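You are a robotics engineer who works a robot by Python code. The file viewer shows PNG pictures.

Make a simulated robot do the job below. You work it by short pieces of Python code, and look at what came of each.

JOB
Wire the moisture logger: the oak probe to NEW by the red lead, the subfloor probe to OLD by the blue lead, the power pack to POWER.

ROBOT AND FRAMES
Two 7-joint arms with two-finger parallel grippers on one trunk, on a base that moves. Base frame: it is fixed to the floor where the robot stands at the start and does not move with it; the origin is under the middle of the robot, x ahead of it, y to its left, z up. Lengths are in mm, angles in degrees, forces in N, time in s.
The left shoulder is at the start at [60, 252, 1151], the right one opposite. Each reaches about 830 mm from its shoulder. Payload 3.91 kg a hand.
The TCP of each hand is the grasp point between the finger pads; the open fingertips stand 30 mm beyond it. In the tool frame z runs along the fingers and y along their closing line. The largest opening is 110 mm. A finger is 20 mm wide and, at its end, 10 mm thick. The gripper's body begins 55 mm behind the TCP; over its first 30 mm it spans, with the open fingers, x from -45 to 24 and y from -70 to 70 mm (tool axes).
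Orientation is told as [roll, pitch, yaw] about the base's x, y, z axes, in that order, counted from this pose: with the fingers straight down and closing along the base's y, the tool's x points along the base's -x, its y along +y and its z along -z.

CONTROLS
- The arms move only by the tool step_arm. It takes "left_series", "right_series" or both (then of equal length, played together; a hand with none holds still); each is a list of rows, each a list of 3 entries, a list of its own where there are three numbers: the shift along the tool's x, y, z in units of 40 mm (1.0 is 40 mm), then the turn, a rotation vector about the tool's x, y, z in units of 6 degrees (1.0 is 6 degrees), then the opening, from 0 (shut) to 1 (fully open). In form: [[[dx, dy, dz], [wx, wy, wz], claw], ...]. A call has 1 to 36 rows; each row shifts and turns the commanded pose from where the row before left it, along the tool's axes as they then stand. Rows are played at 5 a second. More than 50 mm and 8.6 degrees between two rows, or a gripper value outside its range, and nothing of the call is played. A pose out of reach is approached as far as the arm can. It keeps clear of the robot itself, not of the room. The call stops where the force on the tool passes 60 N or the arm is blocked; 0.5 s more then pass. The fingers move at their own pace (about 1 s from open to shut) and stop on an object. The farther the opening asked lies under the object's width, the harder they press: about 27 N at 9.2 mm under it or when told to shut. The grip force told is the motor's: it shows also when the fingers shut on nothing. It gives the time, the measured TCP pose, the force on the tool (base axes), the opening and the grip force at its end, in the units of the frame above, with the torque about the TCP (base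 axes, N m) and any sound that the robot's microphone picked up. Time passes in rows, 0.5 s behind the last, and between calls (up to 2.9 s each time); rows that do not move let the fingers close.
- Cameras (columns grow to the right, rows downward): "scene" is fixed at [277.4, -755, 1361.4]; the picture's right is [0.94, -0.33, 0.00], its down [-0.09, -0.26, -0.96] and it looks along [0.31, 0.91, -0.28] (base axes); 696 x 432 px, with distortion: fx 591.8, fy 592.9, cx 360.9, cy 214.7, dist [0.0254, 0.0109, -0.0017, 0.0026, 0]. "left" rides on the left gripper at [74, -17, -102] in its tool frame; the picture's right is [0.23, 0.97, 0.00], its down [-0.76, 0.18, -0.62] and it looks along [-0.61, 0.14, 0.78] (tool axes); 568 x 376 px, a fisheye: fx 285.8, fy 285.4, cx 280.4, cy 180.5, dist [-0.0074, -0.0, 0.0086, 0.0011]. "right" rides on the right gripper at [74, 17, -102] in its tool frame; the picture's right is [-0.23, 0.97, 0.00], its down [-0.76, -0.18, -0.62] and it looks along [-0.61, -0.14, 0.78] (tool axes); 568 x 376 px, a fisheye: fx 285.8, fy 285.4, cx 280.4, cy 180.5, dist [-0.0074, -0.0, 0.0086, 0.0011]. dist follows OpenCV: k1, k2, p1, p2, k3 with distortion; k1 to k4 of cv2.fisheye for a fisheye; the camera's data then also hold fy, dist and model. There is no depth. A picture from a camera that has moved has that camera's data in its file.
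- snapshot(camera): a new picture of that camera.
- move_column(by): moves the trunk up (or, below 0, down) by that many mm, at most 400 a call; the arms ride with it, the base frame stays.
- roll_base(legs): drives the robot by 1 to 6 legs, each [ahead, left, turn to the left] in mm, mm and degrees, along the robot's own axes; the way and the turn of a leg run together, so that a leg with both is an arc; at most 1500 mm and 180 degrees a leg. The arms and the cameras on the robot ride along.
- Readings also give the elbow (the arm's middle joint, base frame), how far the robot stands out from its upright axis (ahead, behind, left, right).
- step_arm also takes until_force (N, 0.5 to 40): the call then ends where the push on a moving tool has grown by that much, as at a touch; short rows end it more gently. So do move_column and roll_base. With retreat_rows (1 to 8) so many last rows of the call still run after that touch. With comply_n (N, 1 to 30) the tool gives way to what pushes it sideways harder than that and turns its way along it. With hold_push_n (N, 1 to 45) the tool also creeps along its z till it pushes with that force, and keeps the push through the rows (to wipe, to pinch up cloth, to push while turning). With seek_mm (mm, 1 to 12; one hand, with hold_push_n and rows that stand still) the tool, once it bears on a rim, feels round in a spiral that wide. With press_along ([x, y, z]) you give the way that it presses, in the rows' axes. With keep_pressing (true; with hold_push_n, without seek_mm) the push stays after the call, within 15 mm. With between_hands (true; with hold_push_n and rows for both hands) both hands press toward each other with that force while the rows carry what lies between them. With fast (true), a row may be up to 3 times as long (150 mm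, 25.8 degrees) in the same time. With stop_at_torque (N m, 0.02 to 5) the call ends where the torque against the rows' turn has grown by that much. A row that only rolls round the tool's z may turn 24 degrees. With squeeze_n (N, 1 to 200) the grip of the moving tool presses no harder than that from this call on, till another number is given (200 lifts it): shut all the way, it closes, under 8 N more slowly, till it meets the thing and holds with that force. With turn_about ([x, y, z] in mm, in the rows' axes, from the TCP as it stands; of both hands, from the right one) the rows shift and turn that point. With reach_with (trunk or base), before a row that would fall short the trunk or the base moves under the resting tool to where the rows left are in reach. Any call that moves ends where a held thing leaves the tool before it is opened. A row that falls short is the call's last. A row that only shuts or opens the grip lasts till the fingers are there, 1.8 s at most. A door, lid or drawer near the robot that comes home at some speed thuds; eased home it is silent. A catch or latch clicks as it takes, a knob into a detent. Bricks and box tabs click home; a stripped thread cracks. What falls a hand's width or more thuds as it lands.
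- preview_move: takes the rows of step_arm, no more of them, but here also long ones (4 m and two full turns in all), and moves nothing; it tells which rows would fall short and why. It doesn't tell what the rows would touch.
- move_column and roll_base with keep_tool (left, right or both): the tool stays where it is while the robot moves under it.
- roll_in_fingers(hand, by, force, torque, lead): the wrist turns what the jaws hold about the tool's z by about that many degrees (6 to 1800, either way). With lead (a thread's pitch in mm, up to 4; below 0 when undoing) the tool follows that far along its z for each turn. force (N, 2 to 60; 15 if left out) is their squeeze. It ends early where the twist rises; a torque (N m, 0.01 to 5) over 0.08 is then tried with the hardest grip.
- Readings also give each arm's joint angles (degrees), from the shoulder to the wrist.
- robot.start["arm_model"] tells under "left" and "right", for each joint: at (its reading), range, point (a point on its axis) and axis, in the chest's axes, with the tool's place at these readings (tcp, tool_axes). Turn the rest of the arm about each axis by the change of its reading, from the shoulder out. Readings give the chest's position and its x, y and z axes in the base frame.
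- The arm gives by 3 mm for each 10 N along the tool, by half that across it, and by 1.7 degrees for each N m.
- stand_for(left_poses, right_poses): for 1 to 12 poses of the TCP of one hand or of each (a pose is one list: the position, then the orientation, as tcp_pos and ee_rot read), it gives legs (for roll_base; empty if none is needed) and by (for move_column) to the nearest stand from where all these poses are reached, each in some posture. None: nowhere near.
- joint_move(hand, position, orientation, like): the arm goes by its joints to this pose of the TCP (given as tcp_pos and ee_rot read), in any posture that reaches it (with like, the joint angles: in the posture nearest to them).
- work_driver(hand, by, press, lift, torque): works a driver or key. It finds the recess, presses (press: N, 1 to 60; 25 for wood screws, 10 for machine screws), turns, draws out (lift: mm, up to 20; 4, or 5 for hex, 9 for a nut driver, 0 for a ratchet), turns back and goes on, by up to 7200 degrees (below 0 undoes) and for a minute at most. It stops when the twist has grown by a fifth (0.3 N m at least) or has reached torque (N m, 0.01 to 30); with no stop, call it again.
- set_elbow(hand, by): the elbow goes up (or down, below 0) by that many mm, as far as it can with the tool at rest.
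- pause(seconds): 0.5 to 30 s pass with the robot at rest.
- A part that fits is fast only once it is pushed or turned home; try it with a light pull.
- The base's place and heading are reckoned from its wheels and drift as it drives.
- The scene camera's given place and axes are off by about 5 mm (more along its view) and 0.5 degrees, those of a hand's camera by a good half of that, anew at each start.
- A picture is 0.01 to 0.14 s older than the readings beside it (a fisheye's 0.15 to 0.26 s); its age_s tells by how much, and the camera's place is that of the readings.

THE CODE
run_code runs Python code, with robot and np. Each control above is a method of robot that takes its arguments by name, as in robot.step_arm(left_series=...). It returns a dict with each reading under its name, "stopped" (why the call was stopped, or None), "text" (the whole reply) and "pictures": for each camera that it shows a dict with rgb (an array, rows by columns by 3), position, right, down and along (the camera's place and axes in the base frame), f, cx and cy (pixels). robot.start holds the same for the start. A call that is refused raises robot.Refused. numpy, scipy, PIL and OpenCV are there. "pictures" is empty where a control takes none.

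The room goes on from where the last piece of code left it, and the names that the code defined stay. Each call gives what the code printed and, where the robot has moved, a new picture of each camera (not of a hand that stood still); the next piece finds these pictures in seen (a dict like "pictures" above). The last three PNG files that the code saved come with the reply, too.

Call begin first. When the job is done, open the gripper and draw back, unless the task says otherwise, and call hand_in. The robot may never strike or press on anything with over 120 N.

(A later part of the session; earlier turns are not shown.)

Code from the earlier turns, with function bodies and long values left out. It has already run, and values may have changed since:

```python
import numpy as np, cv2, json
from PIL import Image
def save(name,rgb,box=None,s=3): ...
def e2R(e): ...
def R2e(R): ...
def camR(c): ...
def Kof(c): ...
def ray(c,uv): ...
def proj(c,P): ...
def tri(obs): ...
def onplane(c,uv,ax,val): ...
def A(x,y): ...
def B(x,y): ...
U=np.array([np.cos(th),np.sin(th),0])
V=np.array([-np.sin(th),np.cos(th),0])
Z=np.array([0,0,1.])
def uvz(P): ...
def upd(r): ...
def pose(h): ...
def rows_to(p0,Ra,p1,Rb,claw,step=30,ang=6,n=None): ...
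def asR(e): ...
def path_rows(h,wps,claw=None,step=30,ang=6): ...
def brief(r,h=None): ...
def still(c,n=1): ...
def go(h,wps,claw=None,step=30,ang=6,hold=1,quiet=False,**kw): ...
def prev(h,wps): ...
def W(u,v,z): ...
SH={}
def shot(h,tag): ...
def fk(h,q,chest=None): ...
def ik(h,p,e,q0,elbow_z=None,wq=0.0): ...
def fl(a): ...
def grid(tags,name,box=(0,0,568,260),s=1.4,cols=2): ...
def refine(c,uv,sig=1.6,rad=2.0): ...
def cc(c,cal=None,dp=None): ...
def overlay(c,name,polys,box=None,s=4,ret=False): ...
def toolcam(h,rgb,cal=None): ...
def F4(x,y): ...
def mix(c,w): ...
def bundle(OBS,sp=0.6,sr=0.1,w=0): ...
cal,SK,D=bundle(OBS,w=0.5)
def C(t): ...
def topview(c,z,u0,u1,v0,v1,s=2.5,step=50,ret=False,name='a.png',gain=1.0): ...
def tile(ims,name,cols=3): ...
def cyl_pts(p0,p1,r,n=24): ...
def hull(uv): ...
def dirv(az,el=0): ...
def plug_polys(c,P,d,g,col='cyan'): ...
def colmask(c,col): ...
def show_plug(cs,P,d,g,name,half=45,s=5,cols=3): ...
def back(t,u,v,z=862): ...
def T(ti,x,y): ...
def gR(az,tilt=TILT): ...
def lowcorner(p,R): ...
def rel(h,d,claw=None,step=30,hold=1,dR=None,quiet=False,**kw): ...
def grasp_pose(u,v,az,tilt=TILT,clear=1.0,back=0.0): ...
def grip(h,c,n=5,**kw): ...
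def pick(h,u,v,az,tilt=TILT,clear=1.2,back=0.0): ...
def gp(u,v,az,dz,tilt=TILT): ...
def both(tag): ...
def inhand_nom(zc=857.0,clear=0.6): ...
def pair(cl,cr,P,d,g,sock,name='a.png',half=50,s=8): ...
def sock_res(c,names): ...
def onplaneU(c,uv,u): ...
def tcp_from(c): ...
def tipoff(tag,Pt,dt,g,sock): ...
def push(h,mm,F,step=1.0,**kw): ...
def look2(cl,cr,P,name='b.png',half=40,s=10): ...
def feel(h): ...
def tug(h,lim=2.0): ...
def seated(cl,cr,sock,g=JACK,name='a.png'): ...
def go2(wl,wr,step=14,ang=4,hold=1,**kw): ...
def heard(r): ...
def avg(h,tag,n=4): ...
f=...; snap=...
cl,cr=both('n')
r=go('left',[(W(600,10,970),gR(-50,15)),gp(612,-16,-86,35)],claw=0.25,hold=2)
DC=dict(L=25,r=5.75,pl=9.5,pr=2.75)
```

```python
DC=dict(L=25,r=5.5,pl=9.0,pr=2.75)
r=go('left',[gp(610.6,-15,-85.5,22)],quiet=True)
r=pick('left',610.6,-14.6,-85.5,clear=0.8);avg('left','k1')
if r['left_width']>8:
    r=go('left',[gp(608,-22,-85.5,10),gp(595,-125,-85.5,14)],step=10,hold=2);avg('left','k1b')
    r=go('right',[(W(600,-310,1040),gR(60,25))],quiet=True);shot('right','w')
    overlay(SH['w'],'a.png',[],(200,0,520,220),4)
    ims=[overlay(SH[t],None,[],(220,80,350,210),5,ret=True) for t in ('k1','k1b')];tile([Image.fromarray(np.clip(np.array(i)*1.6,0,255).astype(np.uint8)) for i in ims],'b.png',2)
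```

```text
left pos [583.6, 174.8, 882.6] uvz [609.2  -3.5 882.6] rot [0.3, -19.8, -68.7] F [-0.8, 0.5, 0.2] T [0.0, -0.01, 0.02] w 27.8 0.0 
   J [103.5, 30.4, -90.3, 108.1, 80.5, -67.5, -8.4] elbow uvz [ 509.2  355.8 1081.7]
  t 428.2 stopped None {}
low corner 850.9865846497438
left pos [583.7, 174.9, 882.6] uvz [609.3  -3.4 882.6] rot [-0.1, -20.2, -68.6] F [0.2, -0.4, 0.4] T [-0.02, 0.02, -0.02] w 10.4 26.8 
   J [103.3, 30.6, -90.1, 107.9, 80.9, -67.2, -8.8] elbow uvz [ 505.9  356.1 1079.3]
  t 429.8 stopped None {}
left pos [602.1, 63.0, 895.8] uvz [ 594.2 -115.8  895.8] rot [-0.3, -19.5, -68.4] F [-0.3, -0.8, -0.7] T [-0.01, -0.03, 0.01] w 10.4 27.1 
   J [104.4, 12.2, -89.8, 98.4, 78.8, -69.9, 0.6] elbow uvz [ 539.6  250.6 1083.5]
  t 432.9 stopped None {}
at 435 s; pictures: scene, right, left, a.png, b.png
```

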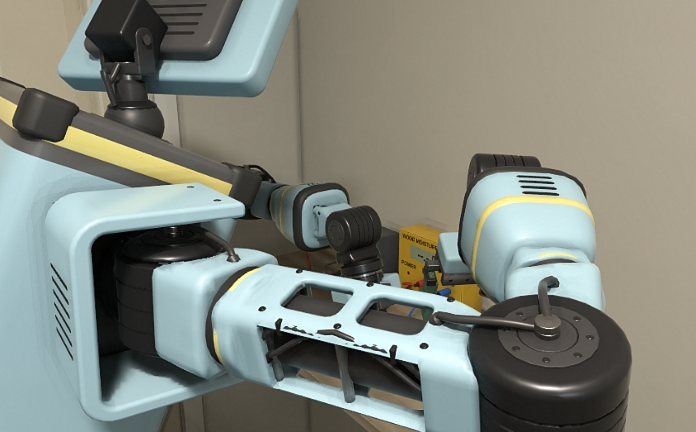

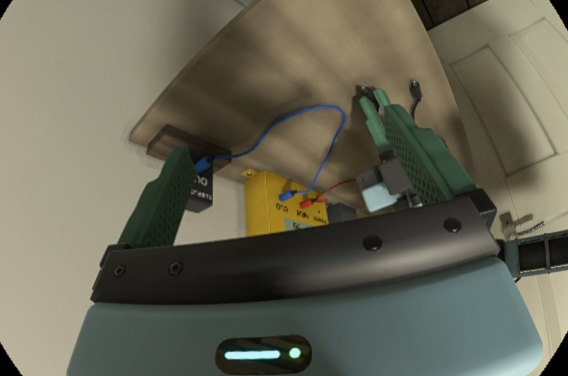

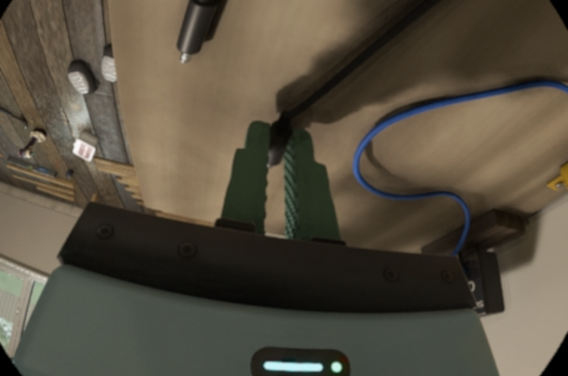

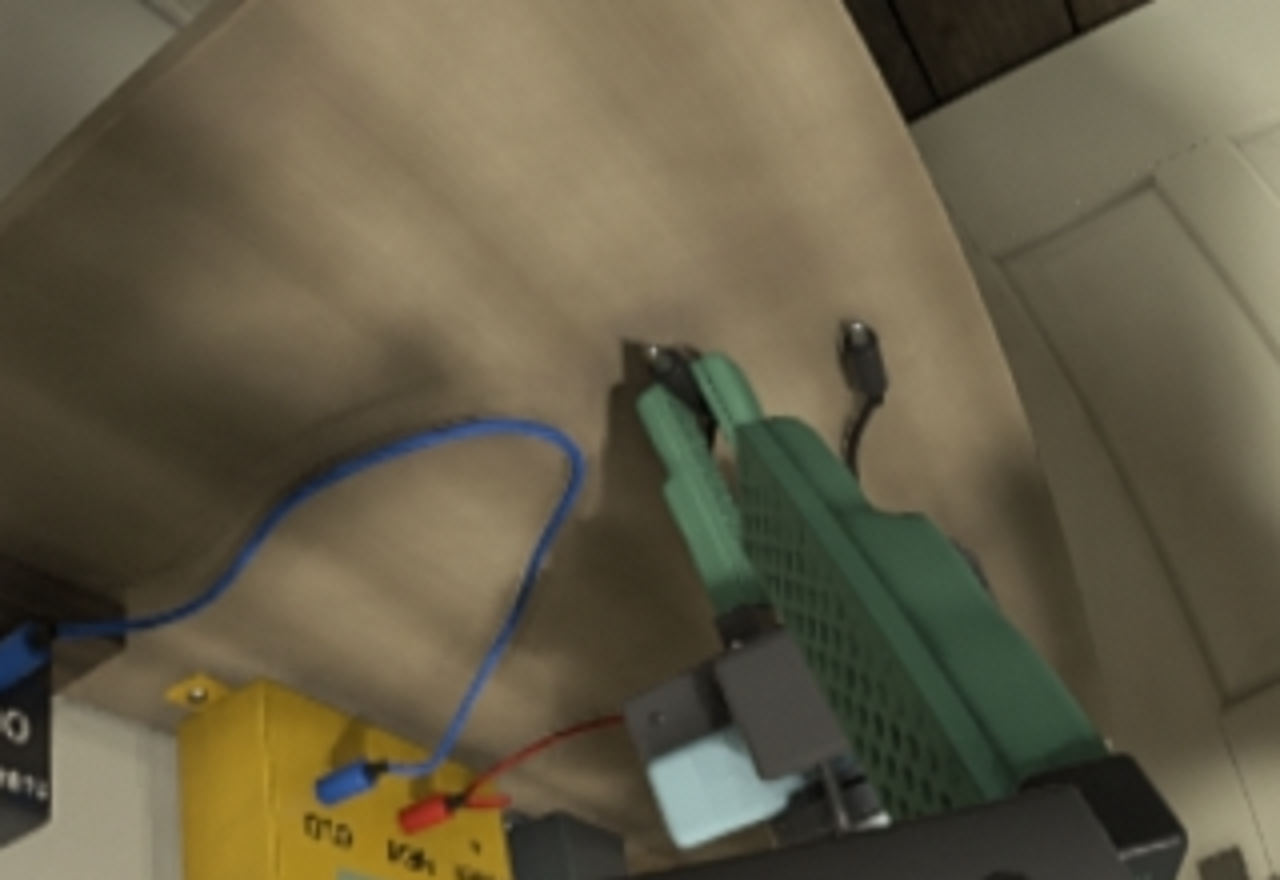

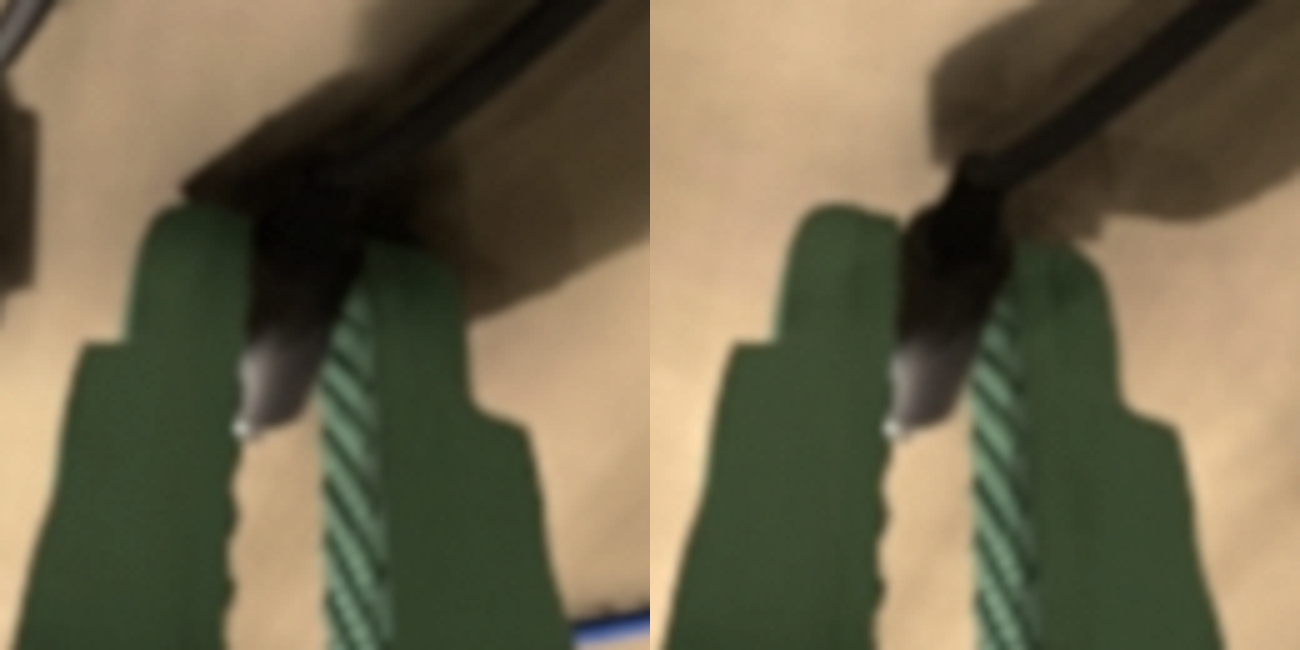

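```python
r=go('left',[gp(600,-115,-80,50),gp(640,-50,-65,110),gp(680,40,-45,130)],step=14,ang=4,quiet=True);shot('right','w')
r=go('left',[gp(730,160,-25,110),gp(770,225,-10,60),gp(780,233,0,44)],step=14,ang=4,hold=2)
r=go('right',[(W(600,-150,1040),gR(50,20)),(W(590,-20,1020),gR(45,10))],quiet=True);shot('right','w2')
overlay(SH['w'],'b.png',[],(200,0,520,220),3)
topview(C('w2'),853,480,880,-150,420,s=2.4,name='a.png',gain=1.3)
```

```text
left pos [667.6, 447.6, 925.8] uvz [769.3 232.9 925.8] rot [0.1, -20.1, 16.9] F [-0.3, 0.4, -0.6] T [0.01, -0.03, 0.03] w 10.4 27.4 
   J [108.4, 45.9, -86.1, 91.1, 70.1, -74.7, 47.1] elbow uvz [ 466.   428.9 1115.5]
  t 443.6 stopped None {}
at 447 s; pictures: scene, right, left, b.png, a.png
```

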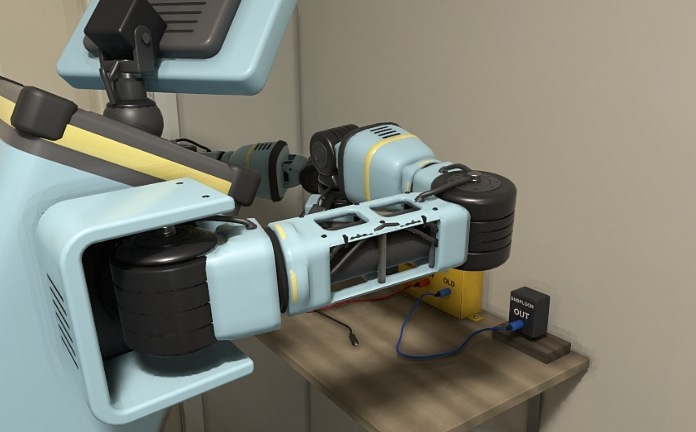

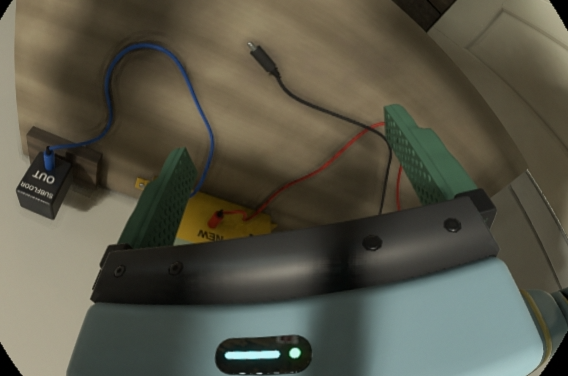

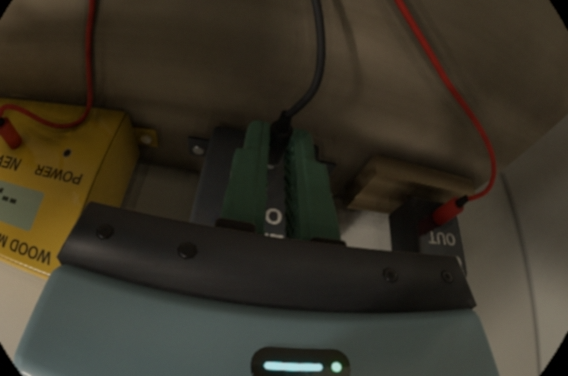

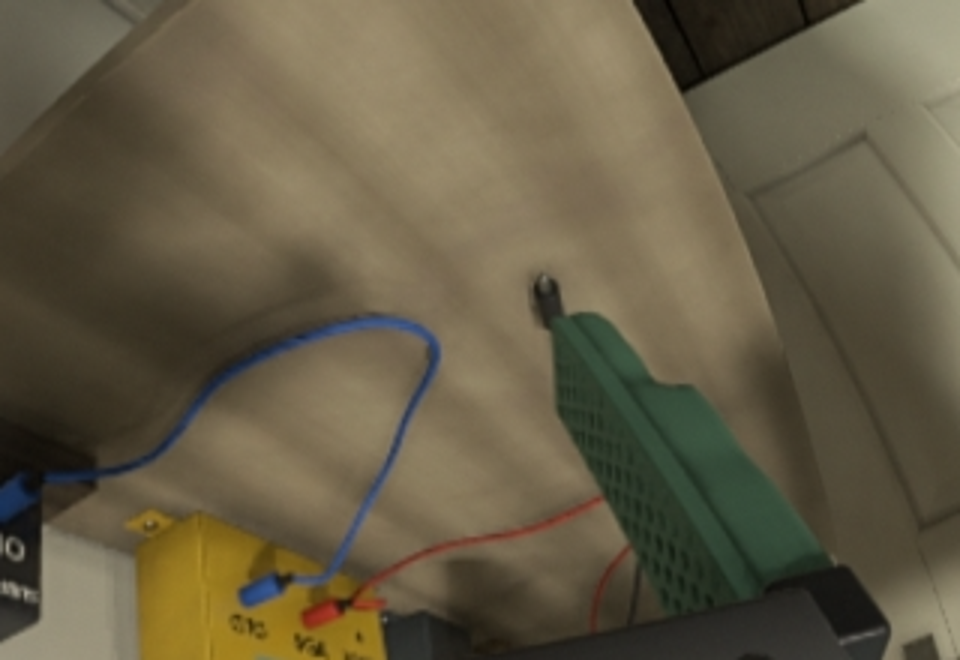

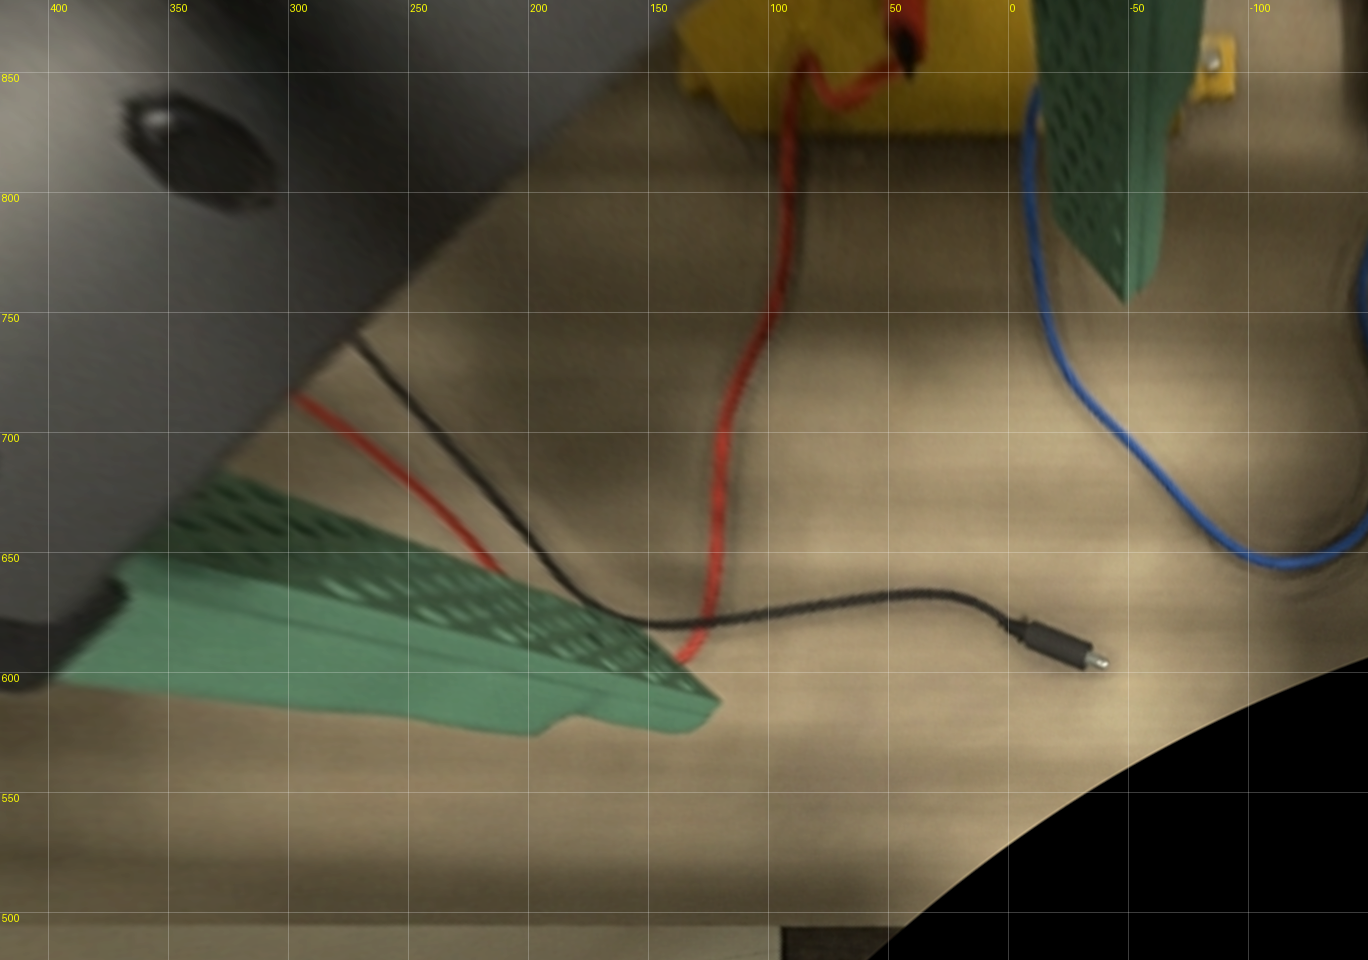

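```python
r=go('right',[(W(690,40,1000),gR(60,28)),(W(732,75,960),gR(65,33))],step=20,hold=2,quiet=True)
def inhand_dc(clear,back):
    p,R=grasp_pose(0,0,0,clear=clear,back=back);return R.T@(W(0,0,855.5)-p),R.T@U
Pt,dt=inhand_dc(0.9,0.7)
cl,cr=both('n');sock_res(cl,['POWER']);sock_res(cr,['PP']);o=tipoff('nL',Pt,dt,DC,'PP')
r=go('left',[(pose('left')[0]+W(-7-o[0],0.5-o[1],-o[2]),gR(0))],step=6,hold=2)
def both4(tag):
    r=upd(robot.pause(seconds=1.0));avg('left',tag+'L');avg('right',tag+'R');return C(tag+'L'),C(tag+'R')
cl,cr=both4('n');sock_res(cl,['POWER']);sock_res(cr,['PP']);o=tipoff('nL',Pt,dt,DC,'PP')
def pair2(cl,cr,P,d,g,sock,half=30,s=13):
    ims=[];raw=[]
    for c in (cl,cr):
        m=np.round(proj(c,P+d*16)).astype(int);t=np.linspace(0,2*np.pi,30);ring=SK[sock]+3.0*(np.outer(np.cos(t),V)+np.outer(np.sin(t),Z))
        cg=dict(c);crop=c['rgb'][m[1]-half:m[1]+half,m[0]-half:m[0]+half];cg['rgb']=np.clip(c['rgb']*min(4,230/np.percentile(crop,97)),0,255);box=(m[0]-half,m[1]-half,m[0]+half,m[1]+half)
        ims.append(overlay(cg,None,plug_polys(c,P,d,g)+[(proj(c,ring),'lime')],box,s,ret=True));raw.append(overlay(cg,None,[],box,s,ret=True));print('origin',m-half)
    tile(ims+raw,'a.png',2)
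p,R=tcp_from(SH['nL']);pair2(cl,cr,p+R@Pt,R@dt,DC,'PP')
```

```text
POWER px res [-0.6  -0.65] on panel [-0.   -0.86 -0.45]
  PP px res [ 0.55 -0.75] on panel [-0.    1.4  -1.22]
tip-socket [-27.85  -0.13  -0.82] dir deg [-0.09  0.02]
left pos [686.9, 455.3, 927.0] uvz [790.  234.6 927. ] rot [-0.3, -19.7, 17.5] F [-0.5, -0.3, -0.2] T [-0.01, 0.01, 0.02] w 10.4 27.1 
   J [108.4, 43.0, -85.3, 84.8, 71.2, -74.4, 43.9] elbow uvz [ 477.7  415.4 1113.2]
  t 451.4 stopped None {}
  POWER px res [-0.2  -0.35] on panel [-0.   -0.36 -0.26]
  PP px res [ 0.5  -0.75] on panel [ 0.   1.3 -1.2]
tip-socket [-7.13  2.1   0.39] dir deg [ 0.42 -0.28]
origin [241 130]
origin [270 148]
at 453 s; pictures: scene, right, left, a.png
```

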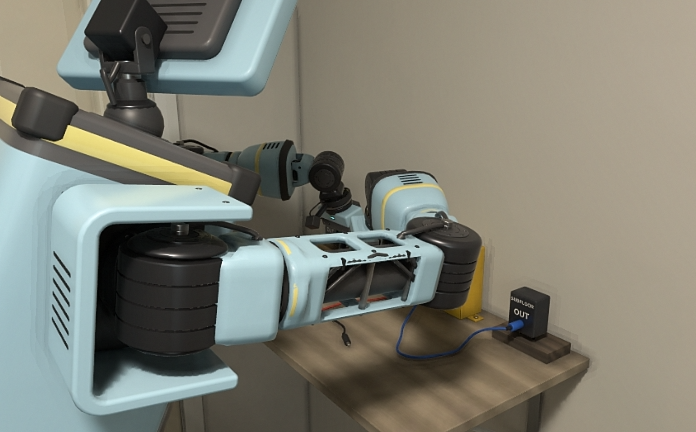

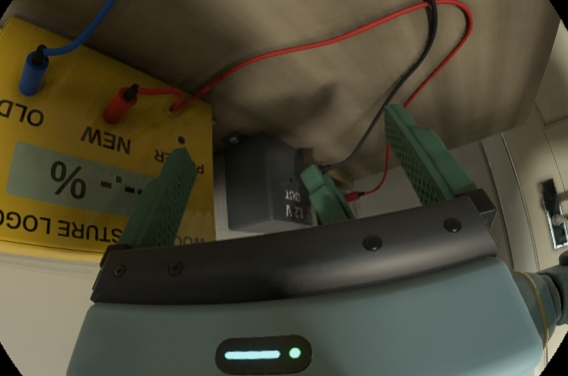

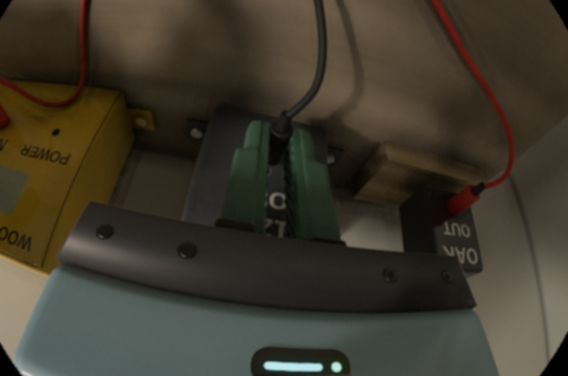

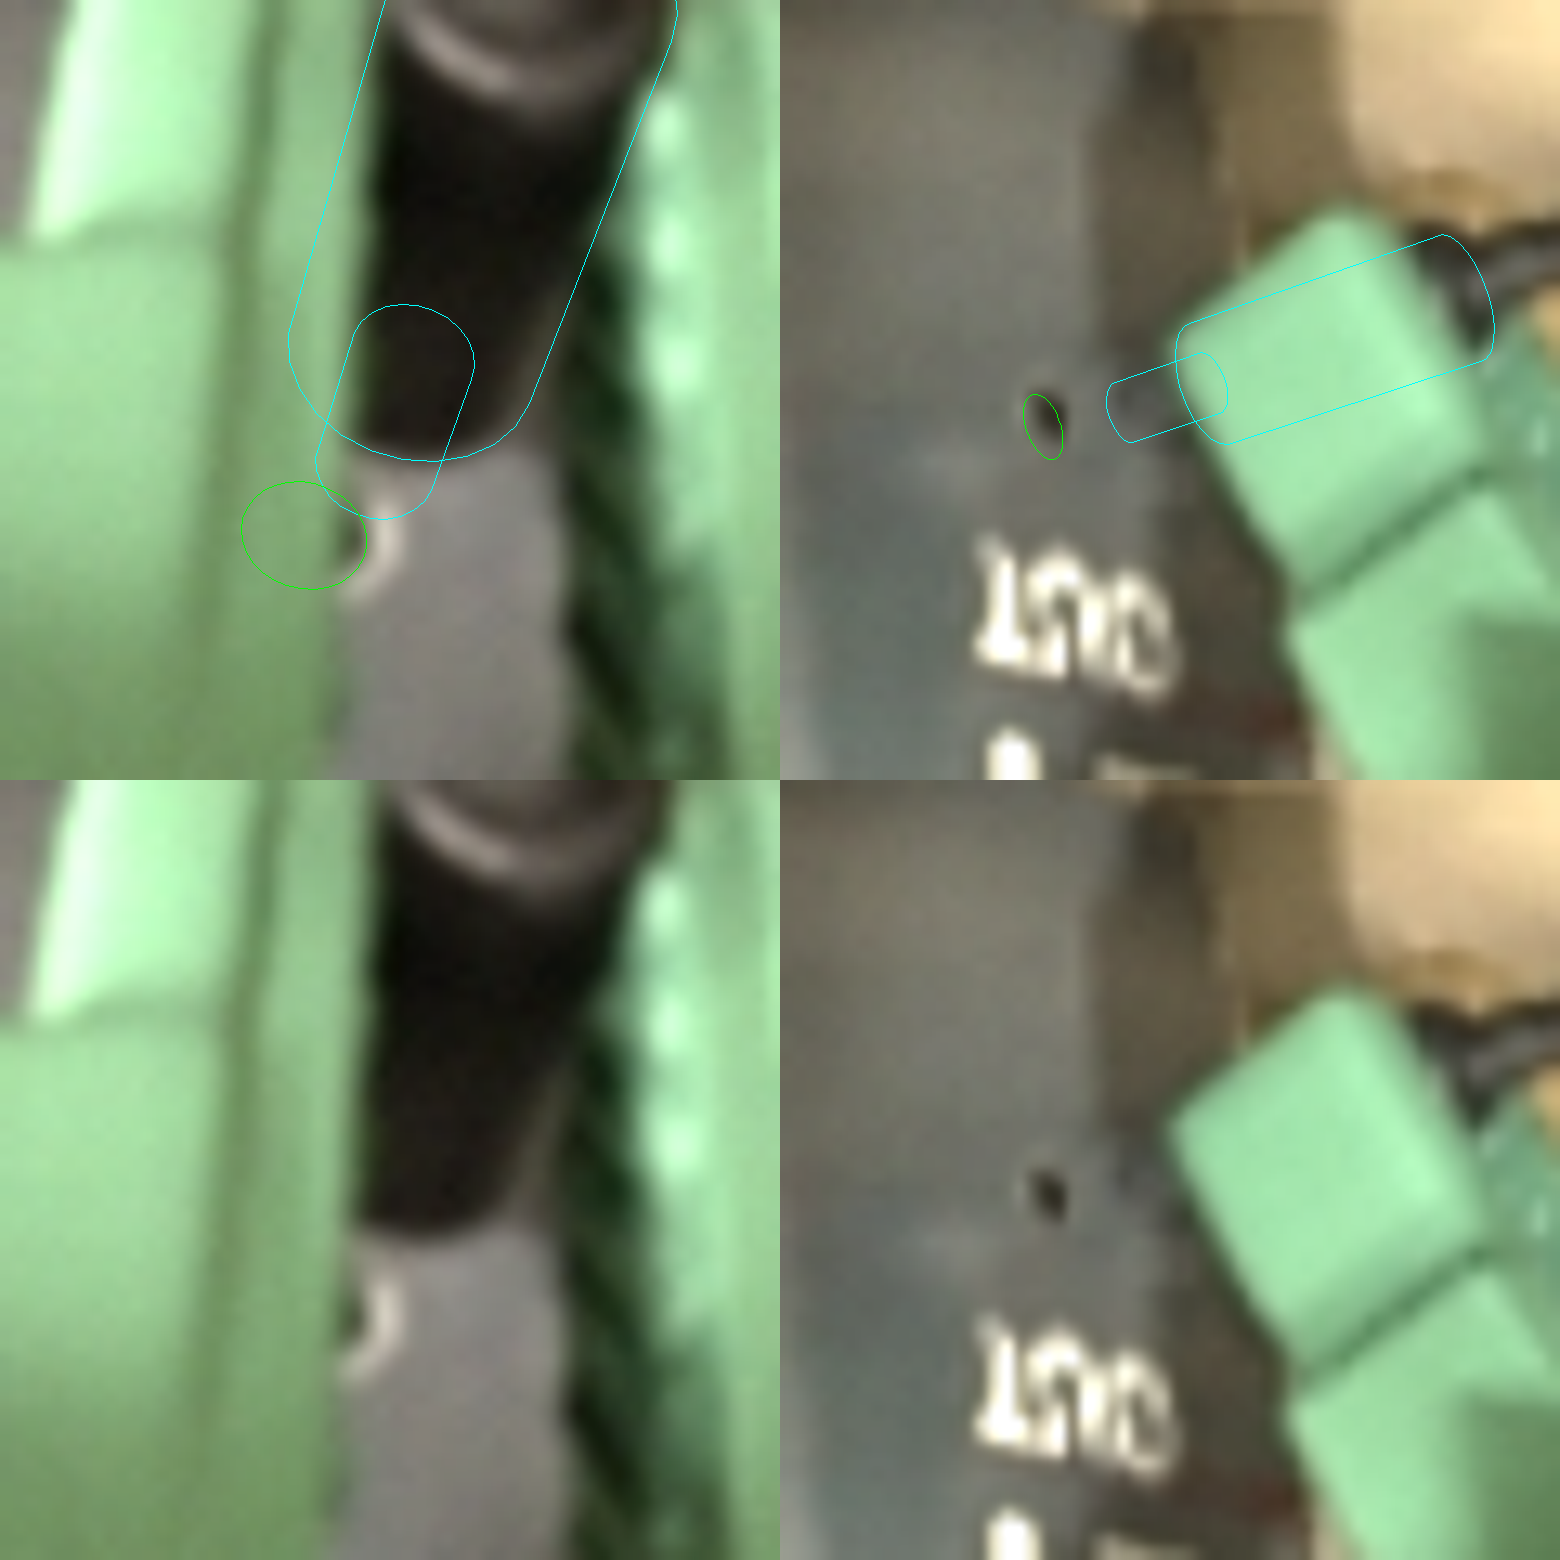

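```python
def creep(h,n,st=0.8,fmax=6,follow=True):
    f=np.zeros(3);sn=False
    for i in range(n):
        dv=float(np.clip(f[1]*0.12,-.4,.4)) if follow and abs(f[1])>1.5 else 0
        dz=float(np.clip(f[2]*0.22,-.5,.5)) if follow and abs(f[2])>1.5 else 0
        r=rel(h,(st,dv,dz),step=2,hold=0,quiet=True);hs=heard(r)
        f=feel(h)
        if hs: print(hs);sn=True;break
        if f[0]<-fmax or r['stopped']: break
    return sn,f
r=rel('left',(0,-1.8,-0.3),step=2,quiet=True)
r=push('left',5,4);f=feel('left')
sn,f=creep('left',8)
cl,cr=both4('n');p,R=tcp_from(SH['nL']);o=tipoff('nL',Pt,dt,DC,'PP');pair2(cl,cr,p+R@Pt,R@dt,DC,'PP')
```

```text
u,v,z [795.  232.5 926.3] F uvz [-0.   0.5  0.2] T [-0.01, 0.02, 0.03] w 10.4 |  []
  feel [795.  232.3 926.3] F [-0.5  0.8  0.1] []
  feel [796.5 234.2 927.3] F [-0.2  1.4 -0.7] []
  feel [796.5 234.2 927.3] F [0.1 2.1 0.6] []
  feel [797.2 232.2 926.4] F [-2.5  1.6  0.1] []
  feel [797.2 232.4 927.5] F [-2.5  1.   0.3] []
  feel [797.6 232.4 927.6] F [-3.1  1.7 -0.6] []
  feel [800.4 234.4 927.2] F [-4.3  1.1  0.4] []
  feel [799.7 233.2 927.7] F [-4.2  1.5 -0.3] []
  feel [800.  233.1 927.8] F [-6.6  1.3  0.2] []
tip-socket [ 2.72 -0.07  0.69] dir deg [ 0.5  -0.57]
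origin [241 130]
origin [262 150]
at 468 s; pictures: scene, left, a.png
```

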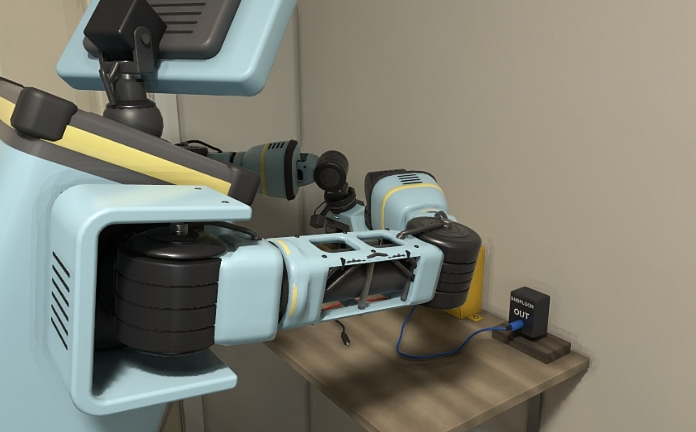

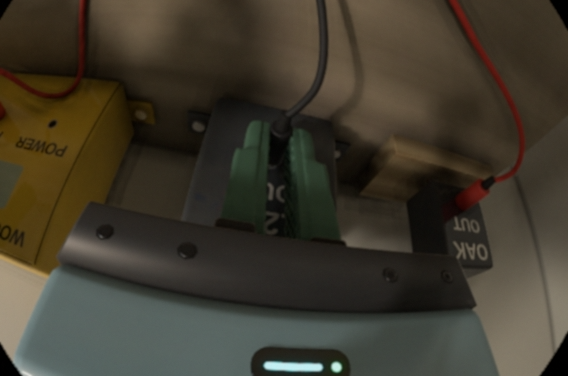

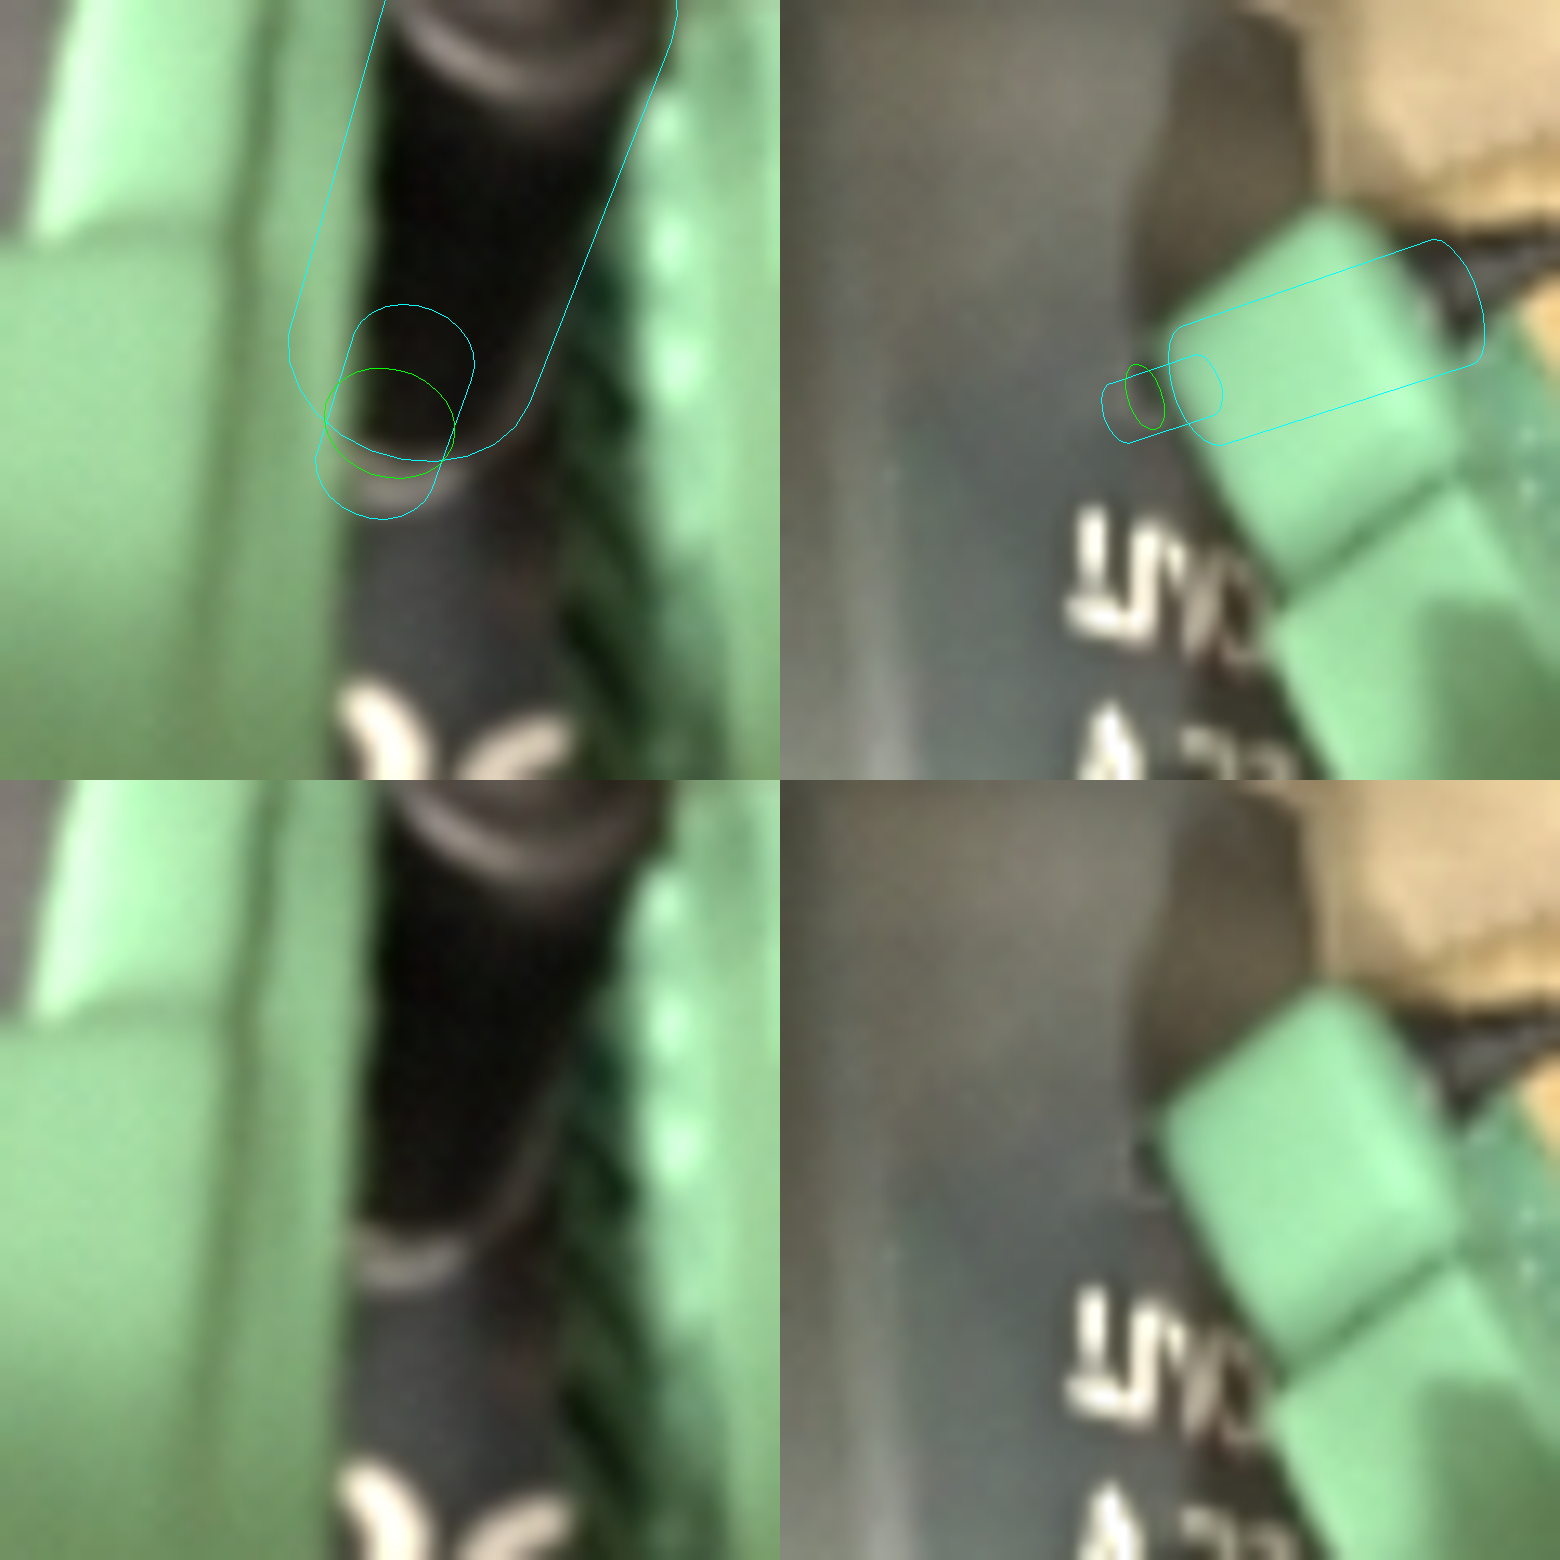

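```python
r=push('left',3.5,7,step=0.7);f=feel('left');sn=bool(heard(r))
if not sn: sn,f=creep('left',8,st=0.9,fmax=15)
print(sn)
cl,cr=both4('n');p,R=tcp_from(SH['nL']);o=tipoff('nL',Pt,dt,DC,'PP');pair2(cl,cr,p+R@Pt,R@dt,DC,'PP')
```

```text
u,v,z [801.5 233.2 927.4] F uvz [-10.8   0.3   0.1] T [-0.08, 0.28, 0.03] w 10.4 |  []
  feel [801.6 233.1 927.5] F [-9.9  0.3  1.1] []
  feel [802.8 232.7 927. ] F [-12.7   1.2   0. ] []
  feel [805.6 233.2 927.5] F [-8.2  1.2  0. ] []
['heard: snap']
True
tip-socket [7.94 1.49 0.87] dir deg [ 0.43 -0.8 ]
origin [241 130]
origin [258 152]
at 475 s; pictures: scene, left, a.png
```

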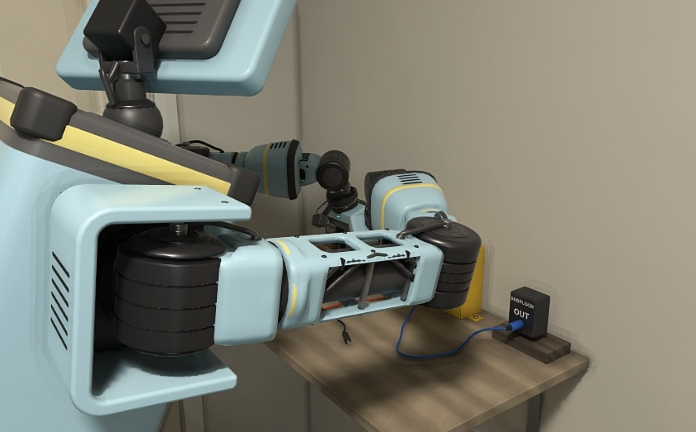

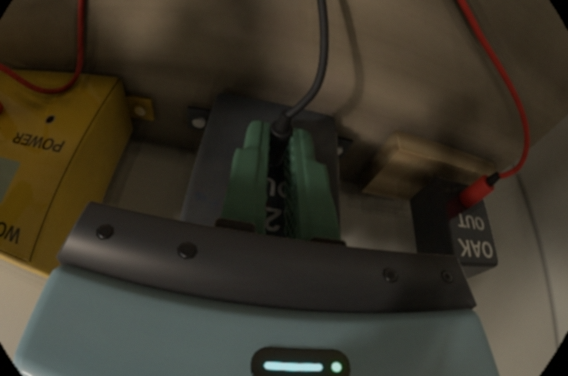

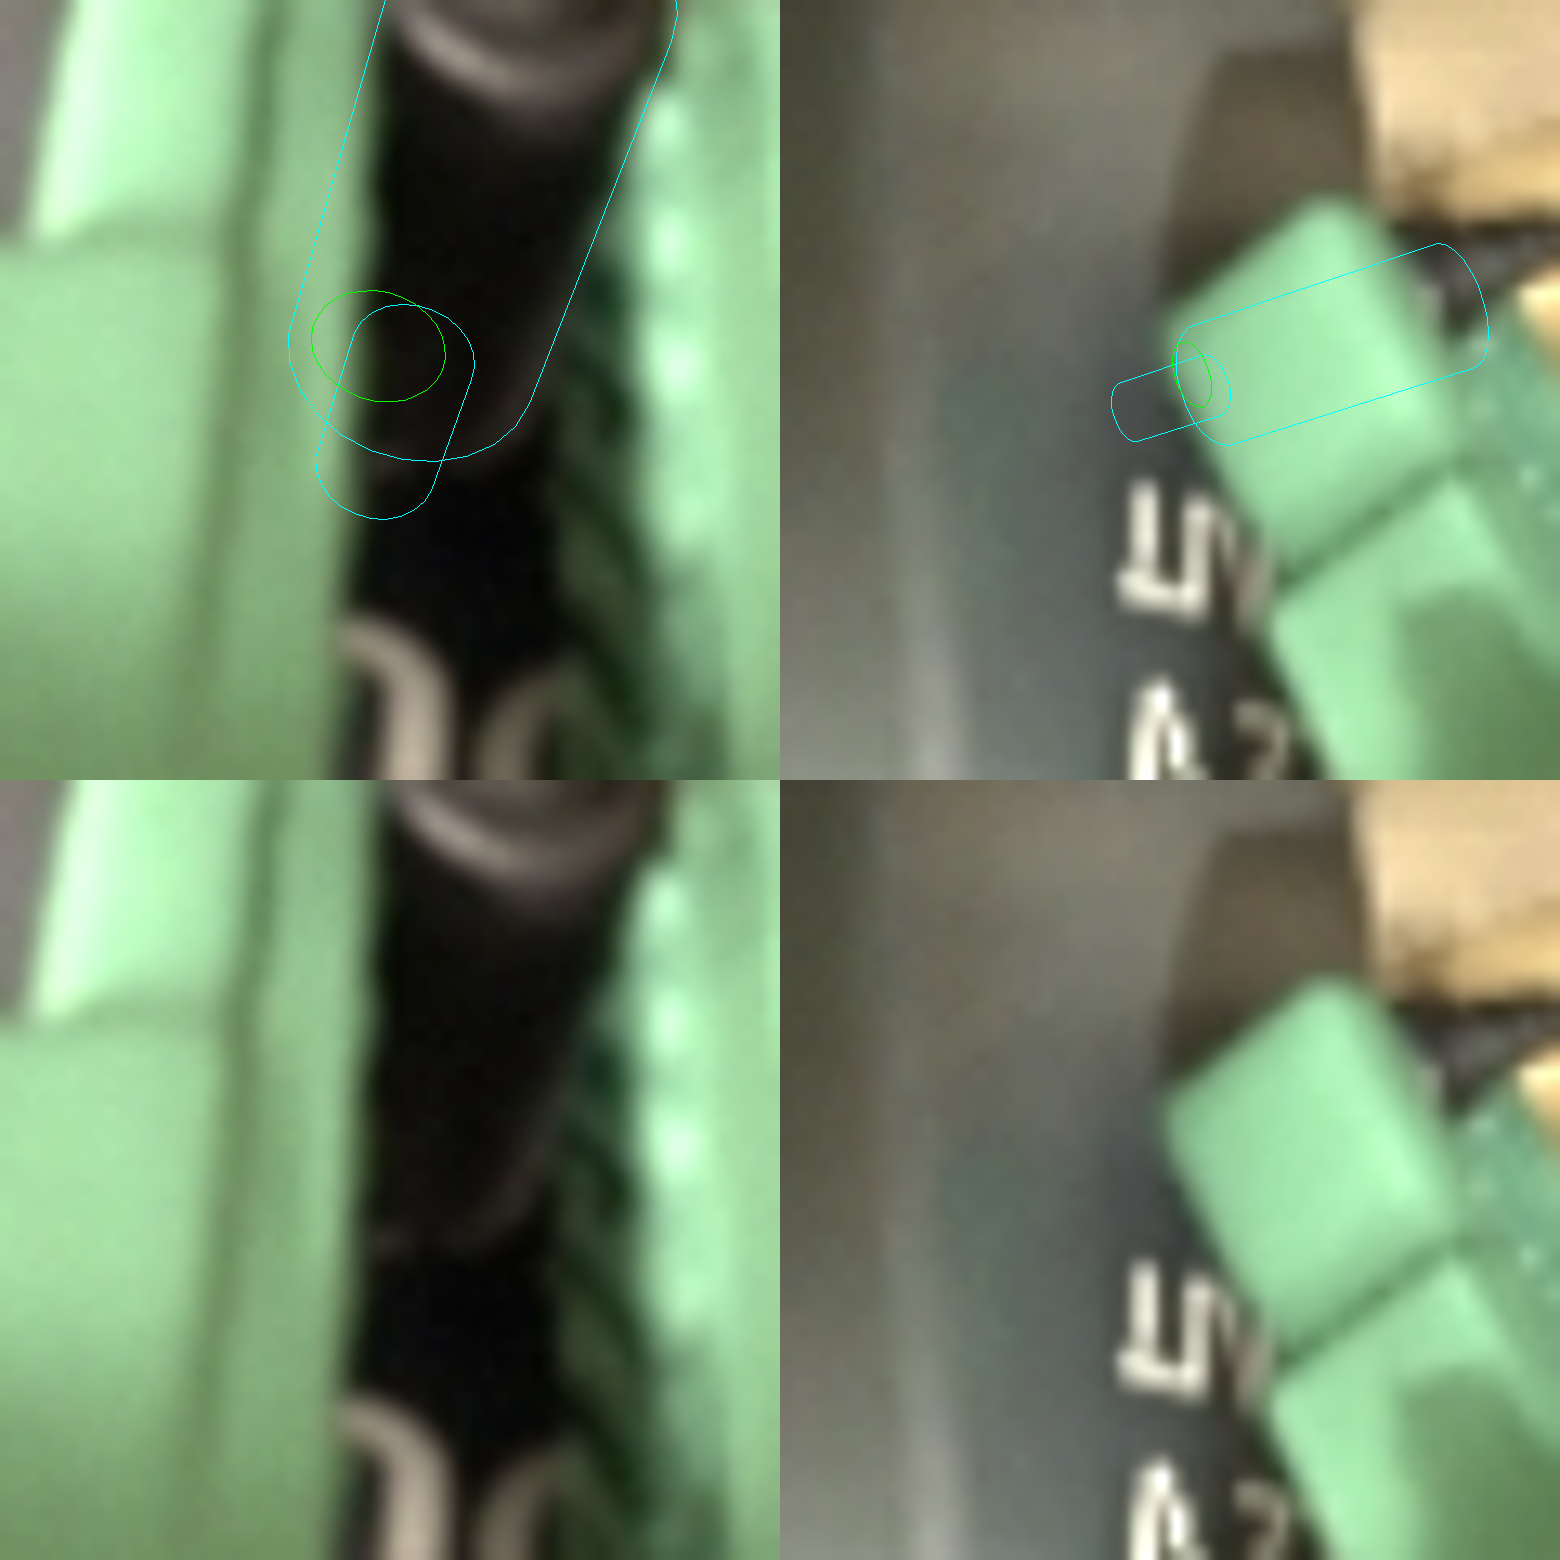

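```python
r=push('left',1.8,8,step=0.6);tug('left')
r=grip('left',0.22,4)
r=rel('left',(-4,0,18),step=6,quiet=True)
r=rel('left',(-30,0,25),step=12,quiet=True);cl,cr=both('n');seated(cl,cr,'PP',DC)
r=go('right',[(W(690,20,1020),gR(60,28)),(W(640,-290,1040),gR(40,22))],quiet=True)
r=go('left',[(W(700,170,1010),gR(-20,15)),(W(630,40,990),gR(-75,15))],claw=0.25,hold=2,quiet=True);shot('left','s')
topview(C('s'),855.5,540,720,-90,120,s=5,step=10,name='b.png',gain=1.3)
```

```text
u,v,z [804.4 232.9 927.6] F uvz [-10.2   0.1  -0.9] T [-0.07, 0.28, -0.03] w 10.4 |  []
  feel [804.4 232.9 927.6] F [-11.4  -0.9   0.3] []
  feel [804.4 232.9 927.5] F [-7.3  0.5 -0.8] []
  feel [804.3 232.8 927.4] F [-5.1 -0.2  0.7] []
  feel [804.2 232.8 927.3] F [-0.3 -0.4  0.4] []
  feel [804.1 232.9 927.3] F [ 3.3  0.6 -0.2] []
  feel [804.1 232.9 927.3] F [ 0.3 -1.  -0.5] []
left pos [700.9, 457.8, 927.3] uvz [804.1 232.9 927.3] rot [-0.2, -19.6, 17.6] F [-0.1, -0.1, 0.0] T [0.0, 0.0, 0.0] w 24.3 0.0 
   J [108.3, 40.5, -84.7, 80.2, 71.4, -74.1, 41.6] elbow uvz [ 484.3  406.1 1113.6]
  t 485.2 stopped None {}
at 496 s; pictures: scene, right, left, a.png, b.png
```

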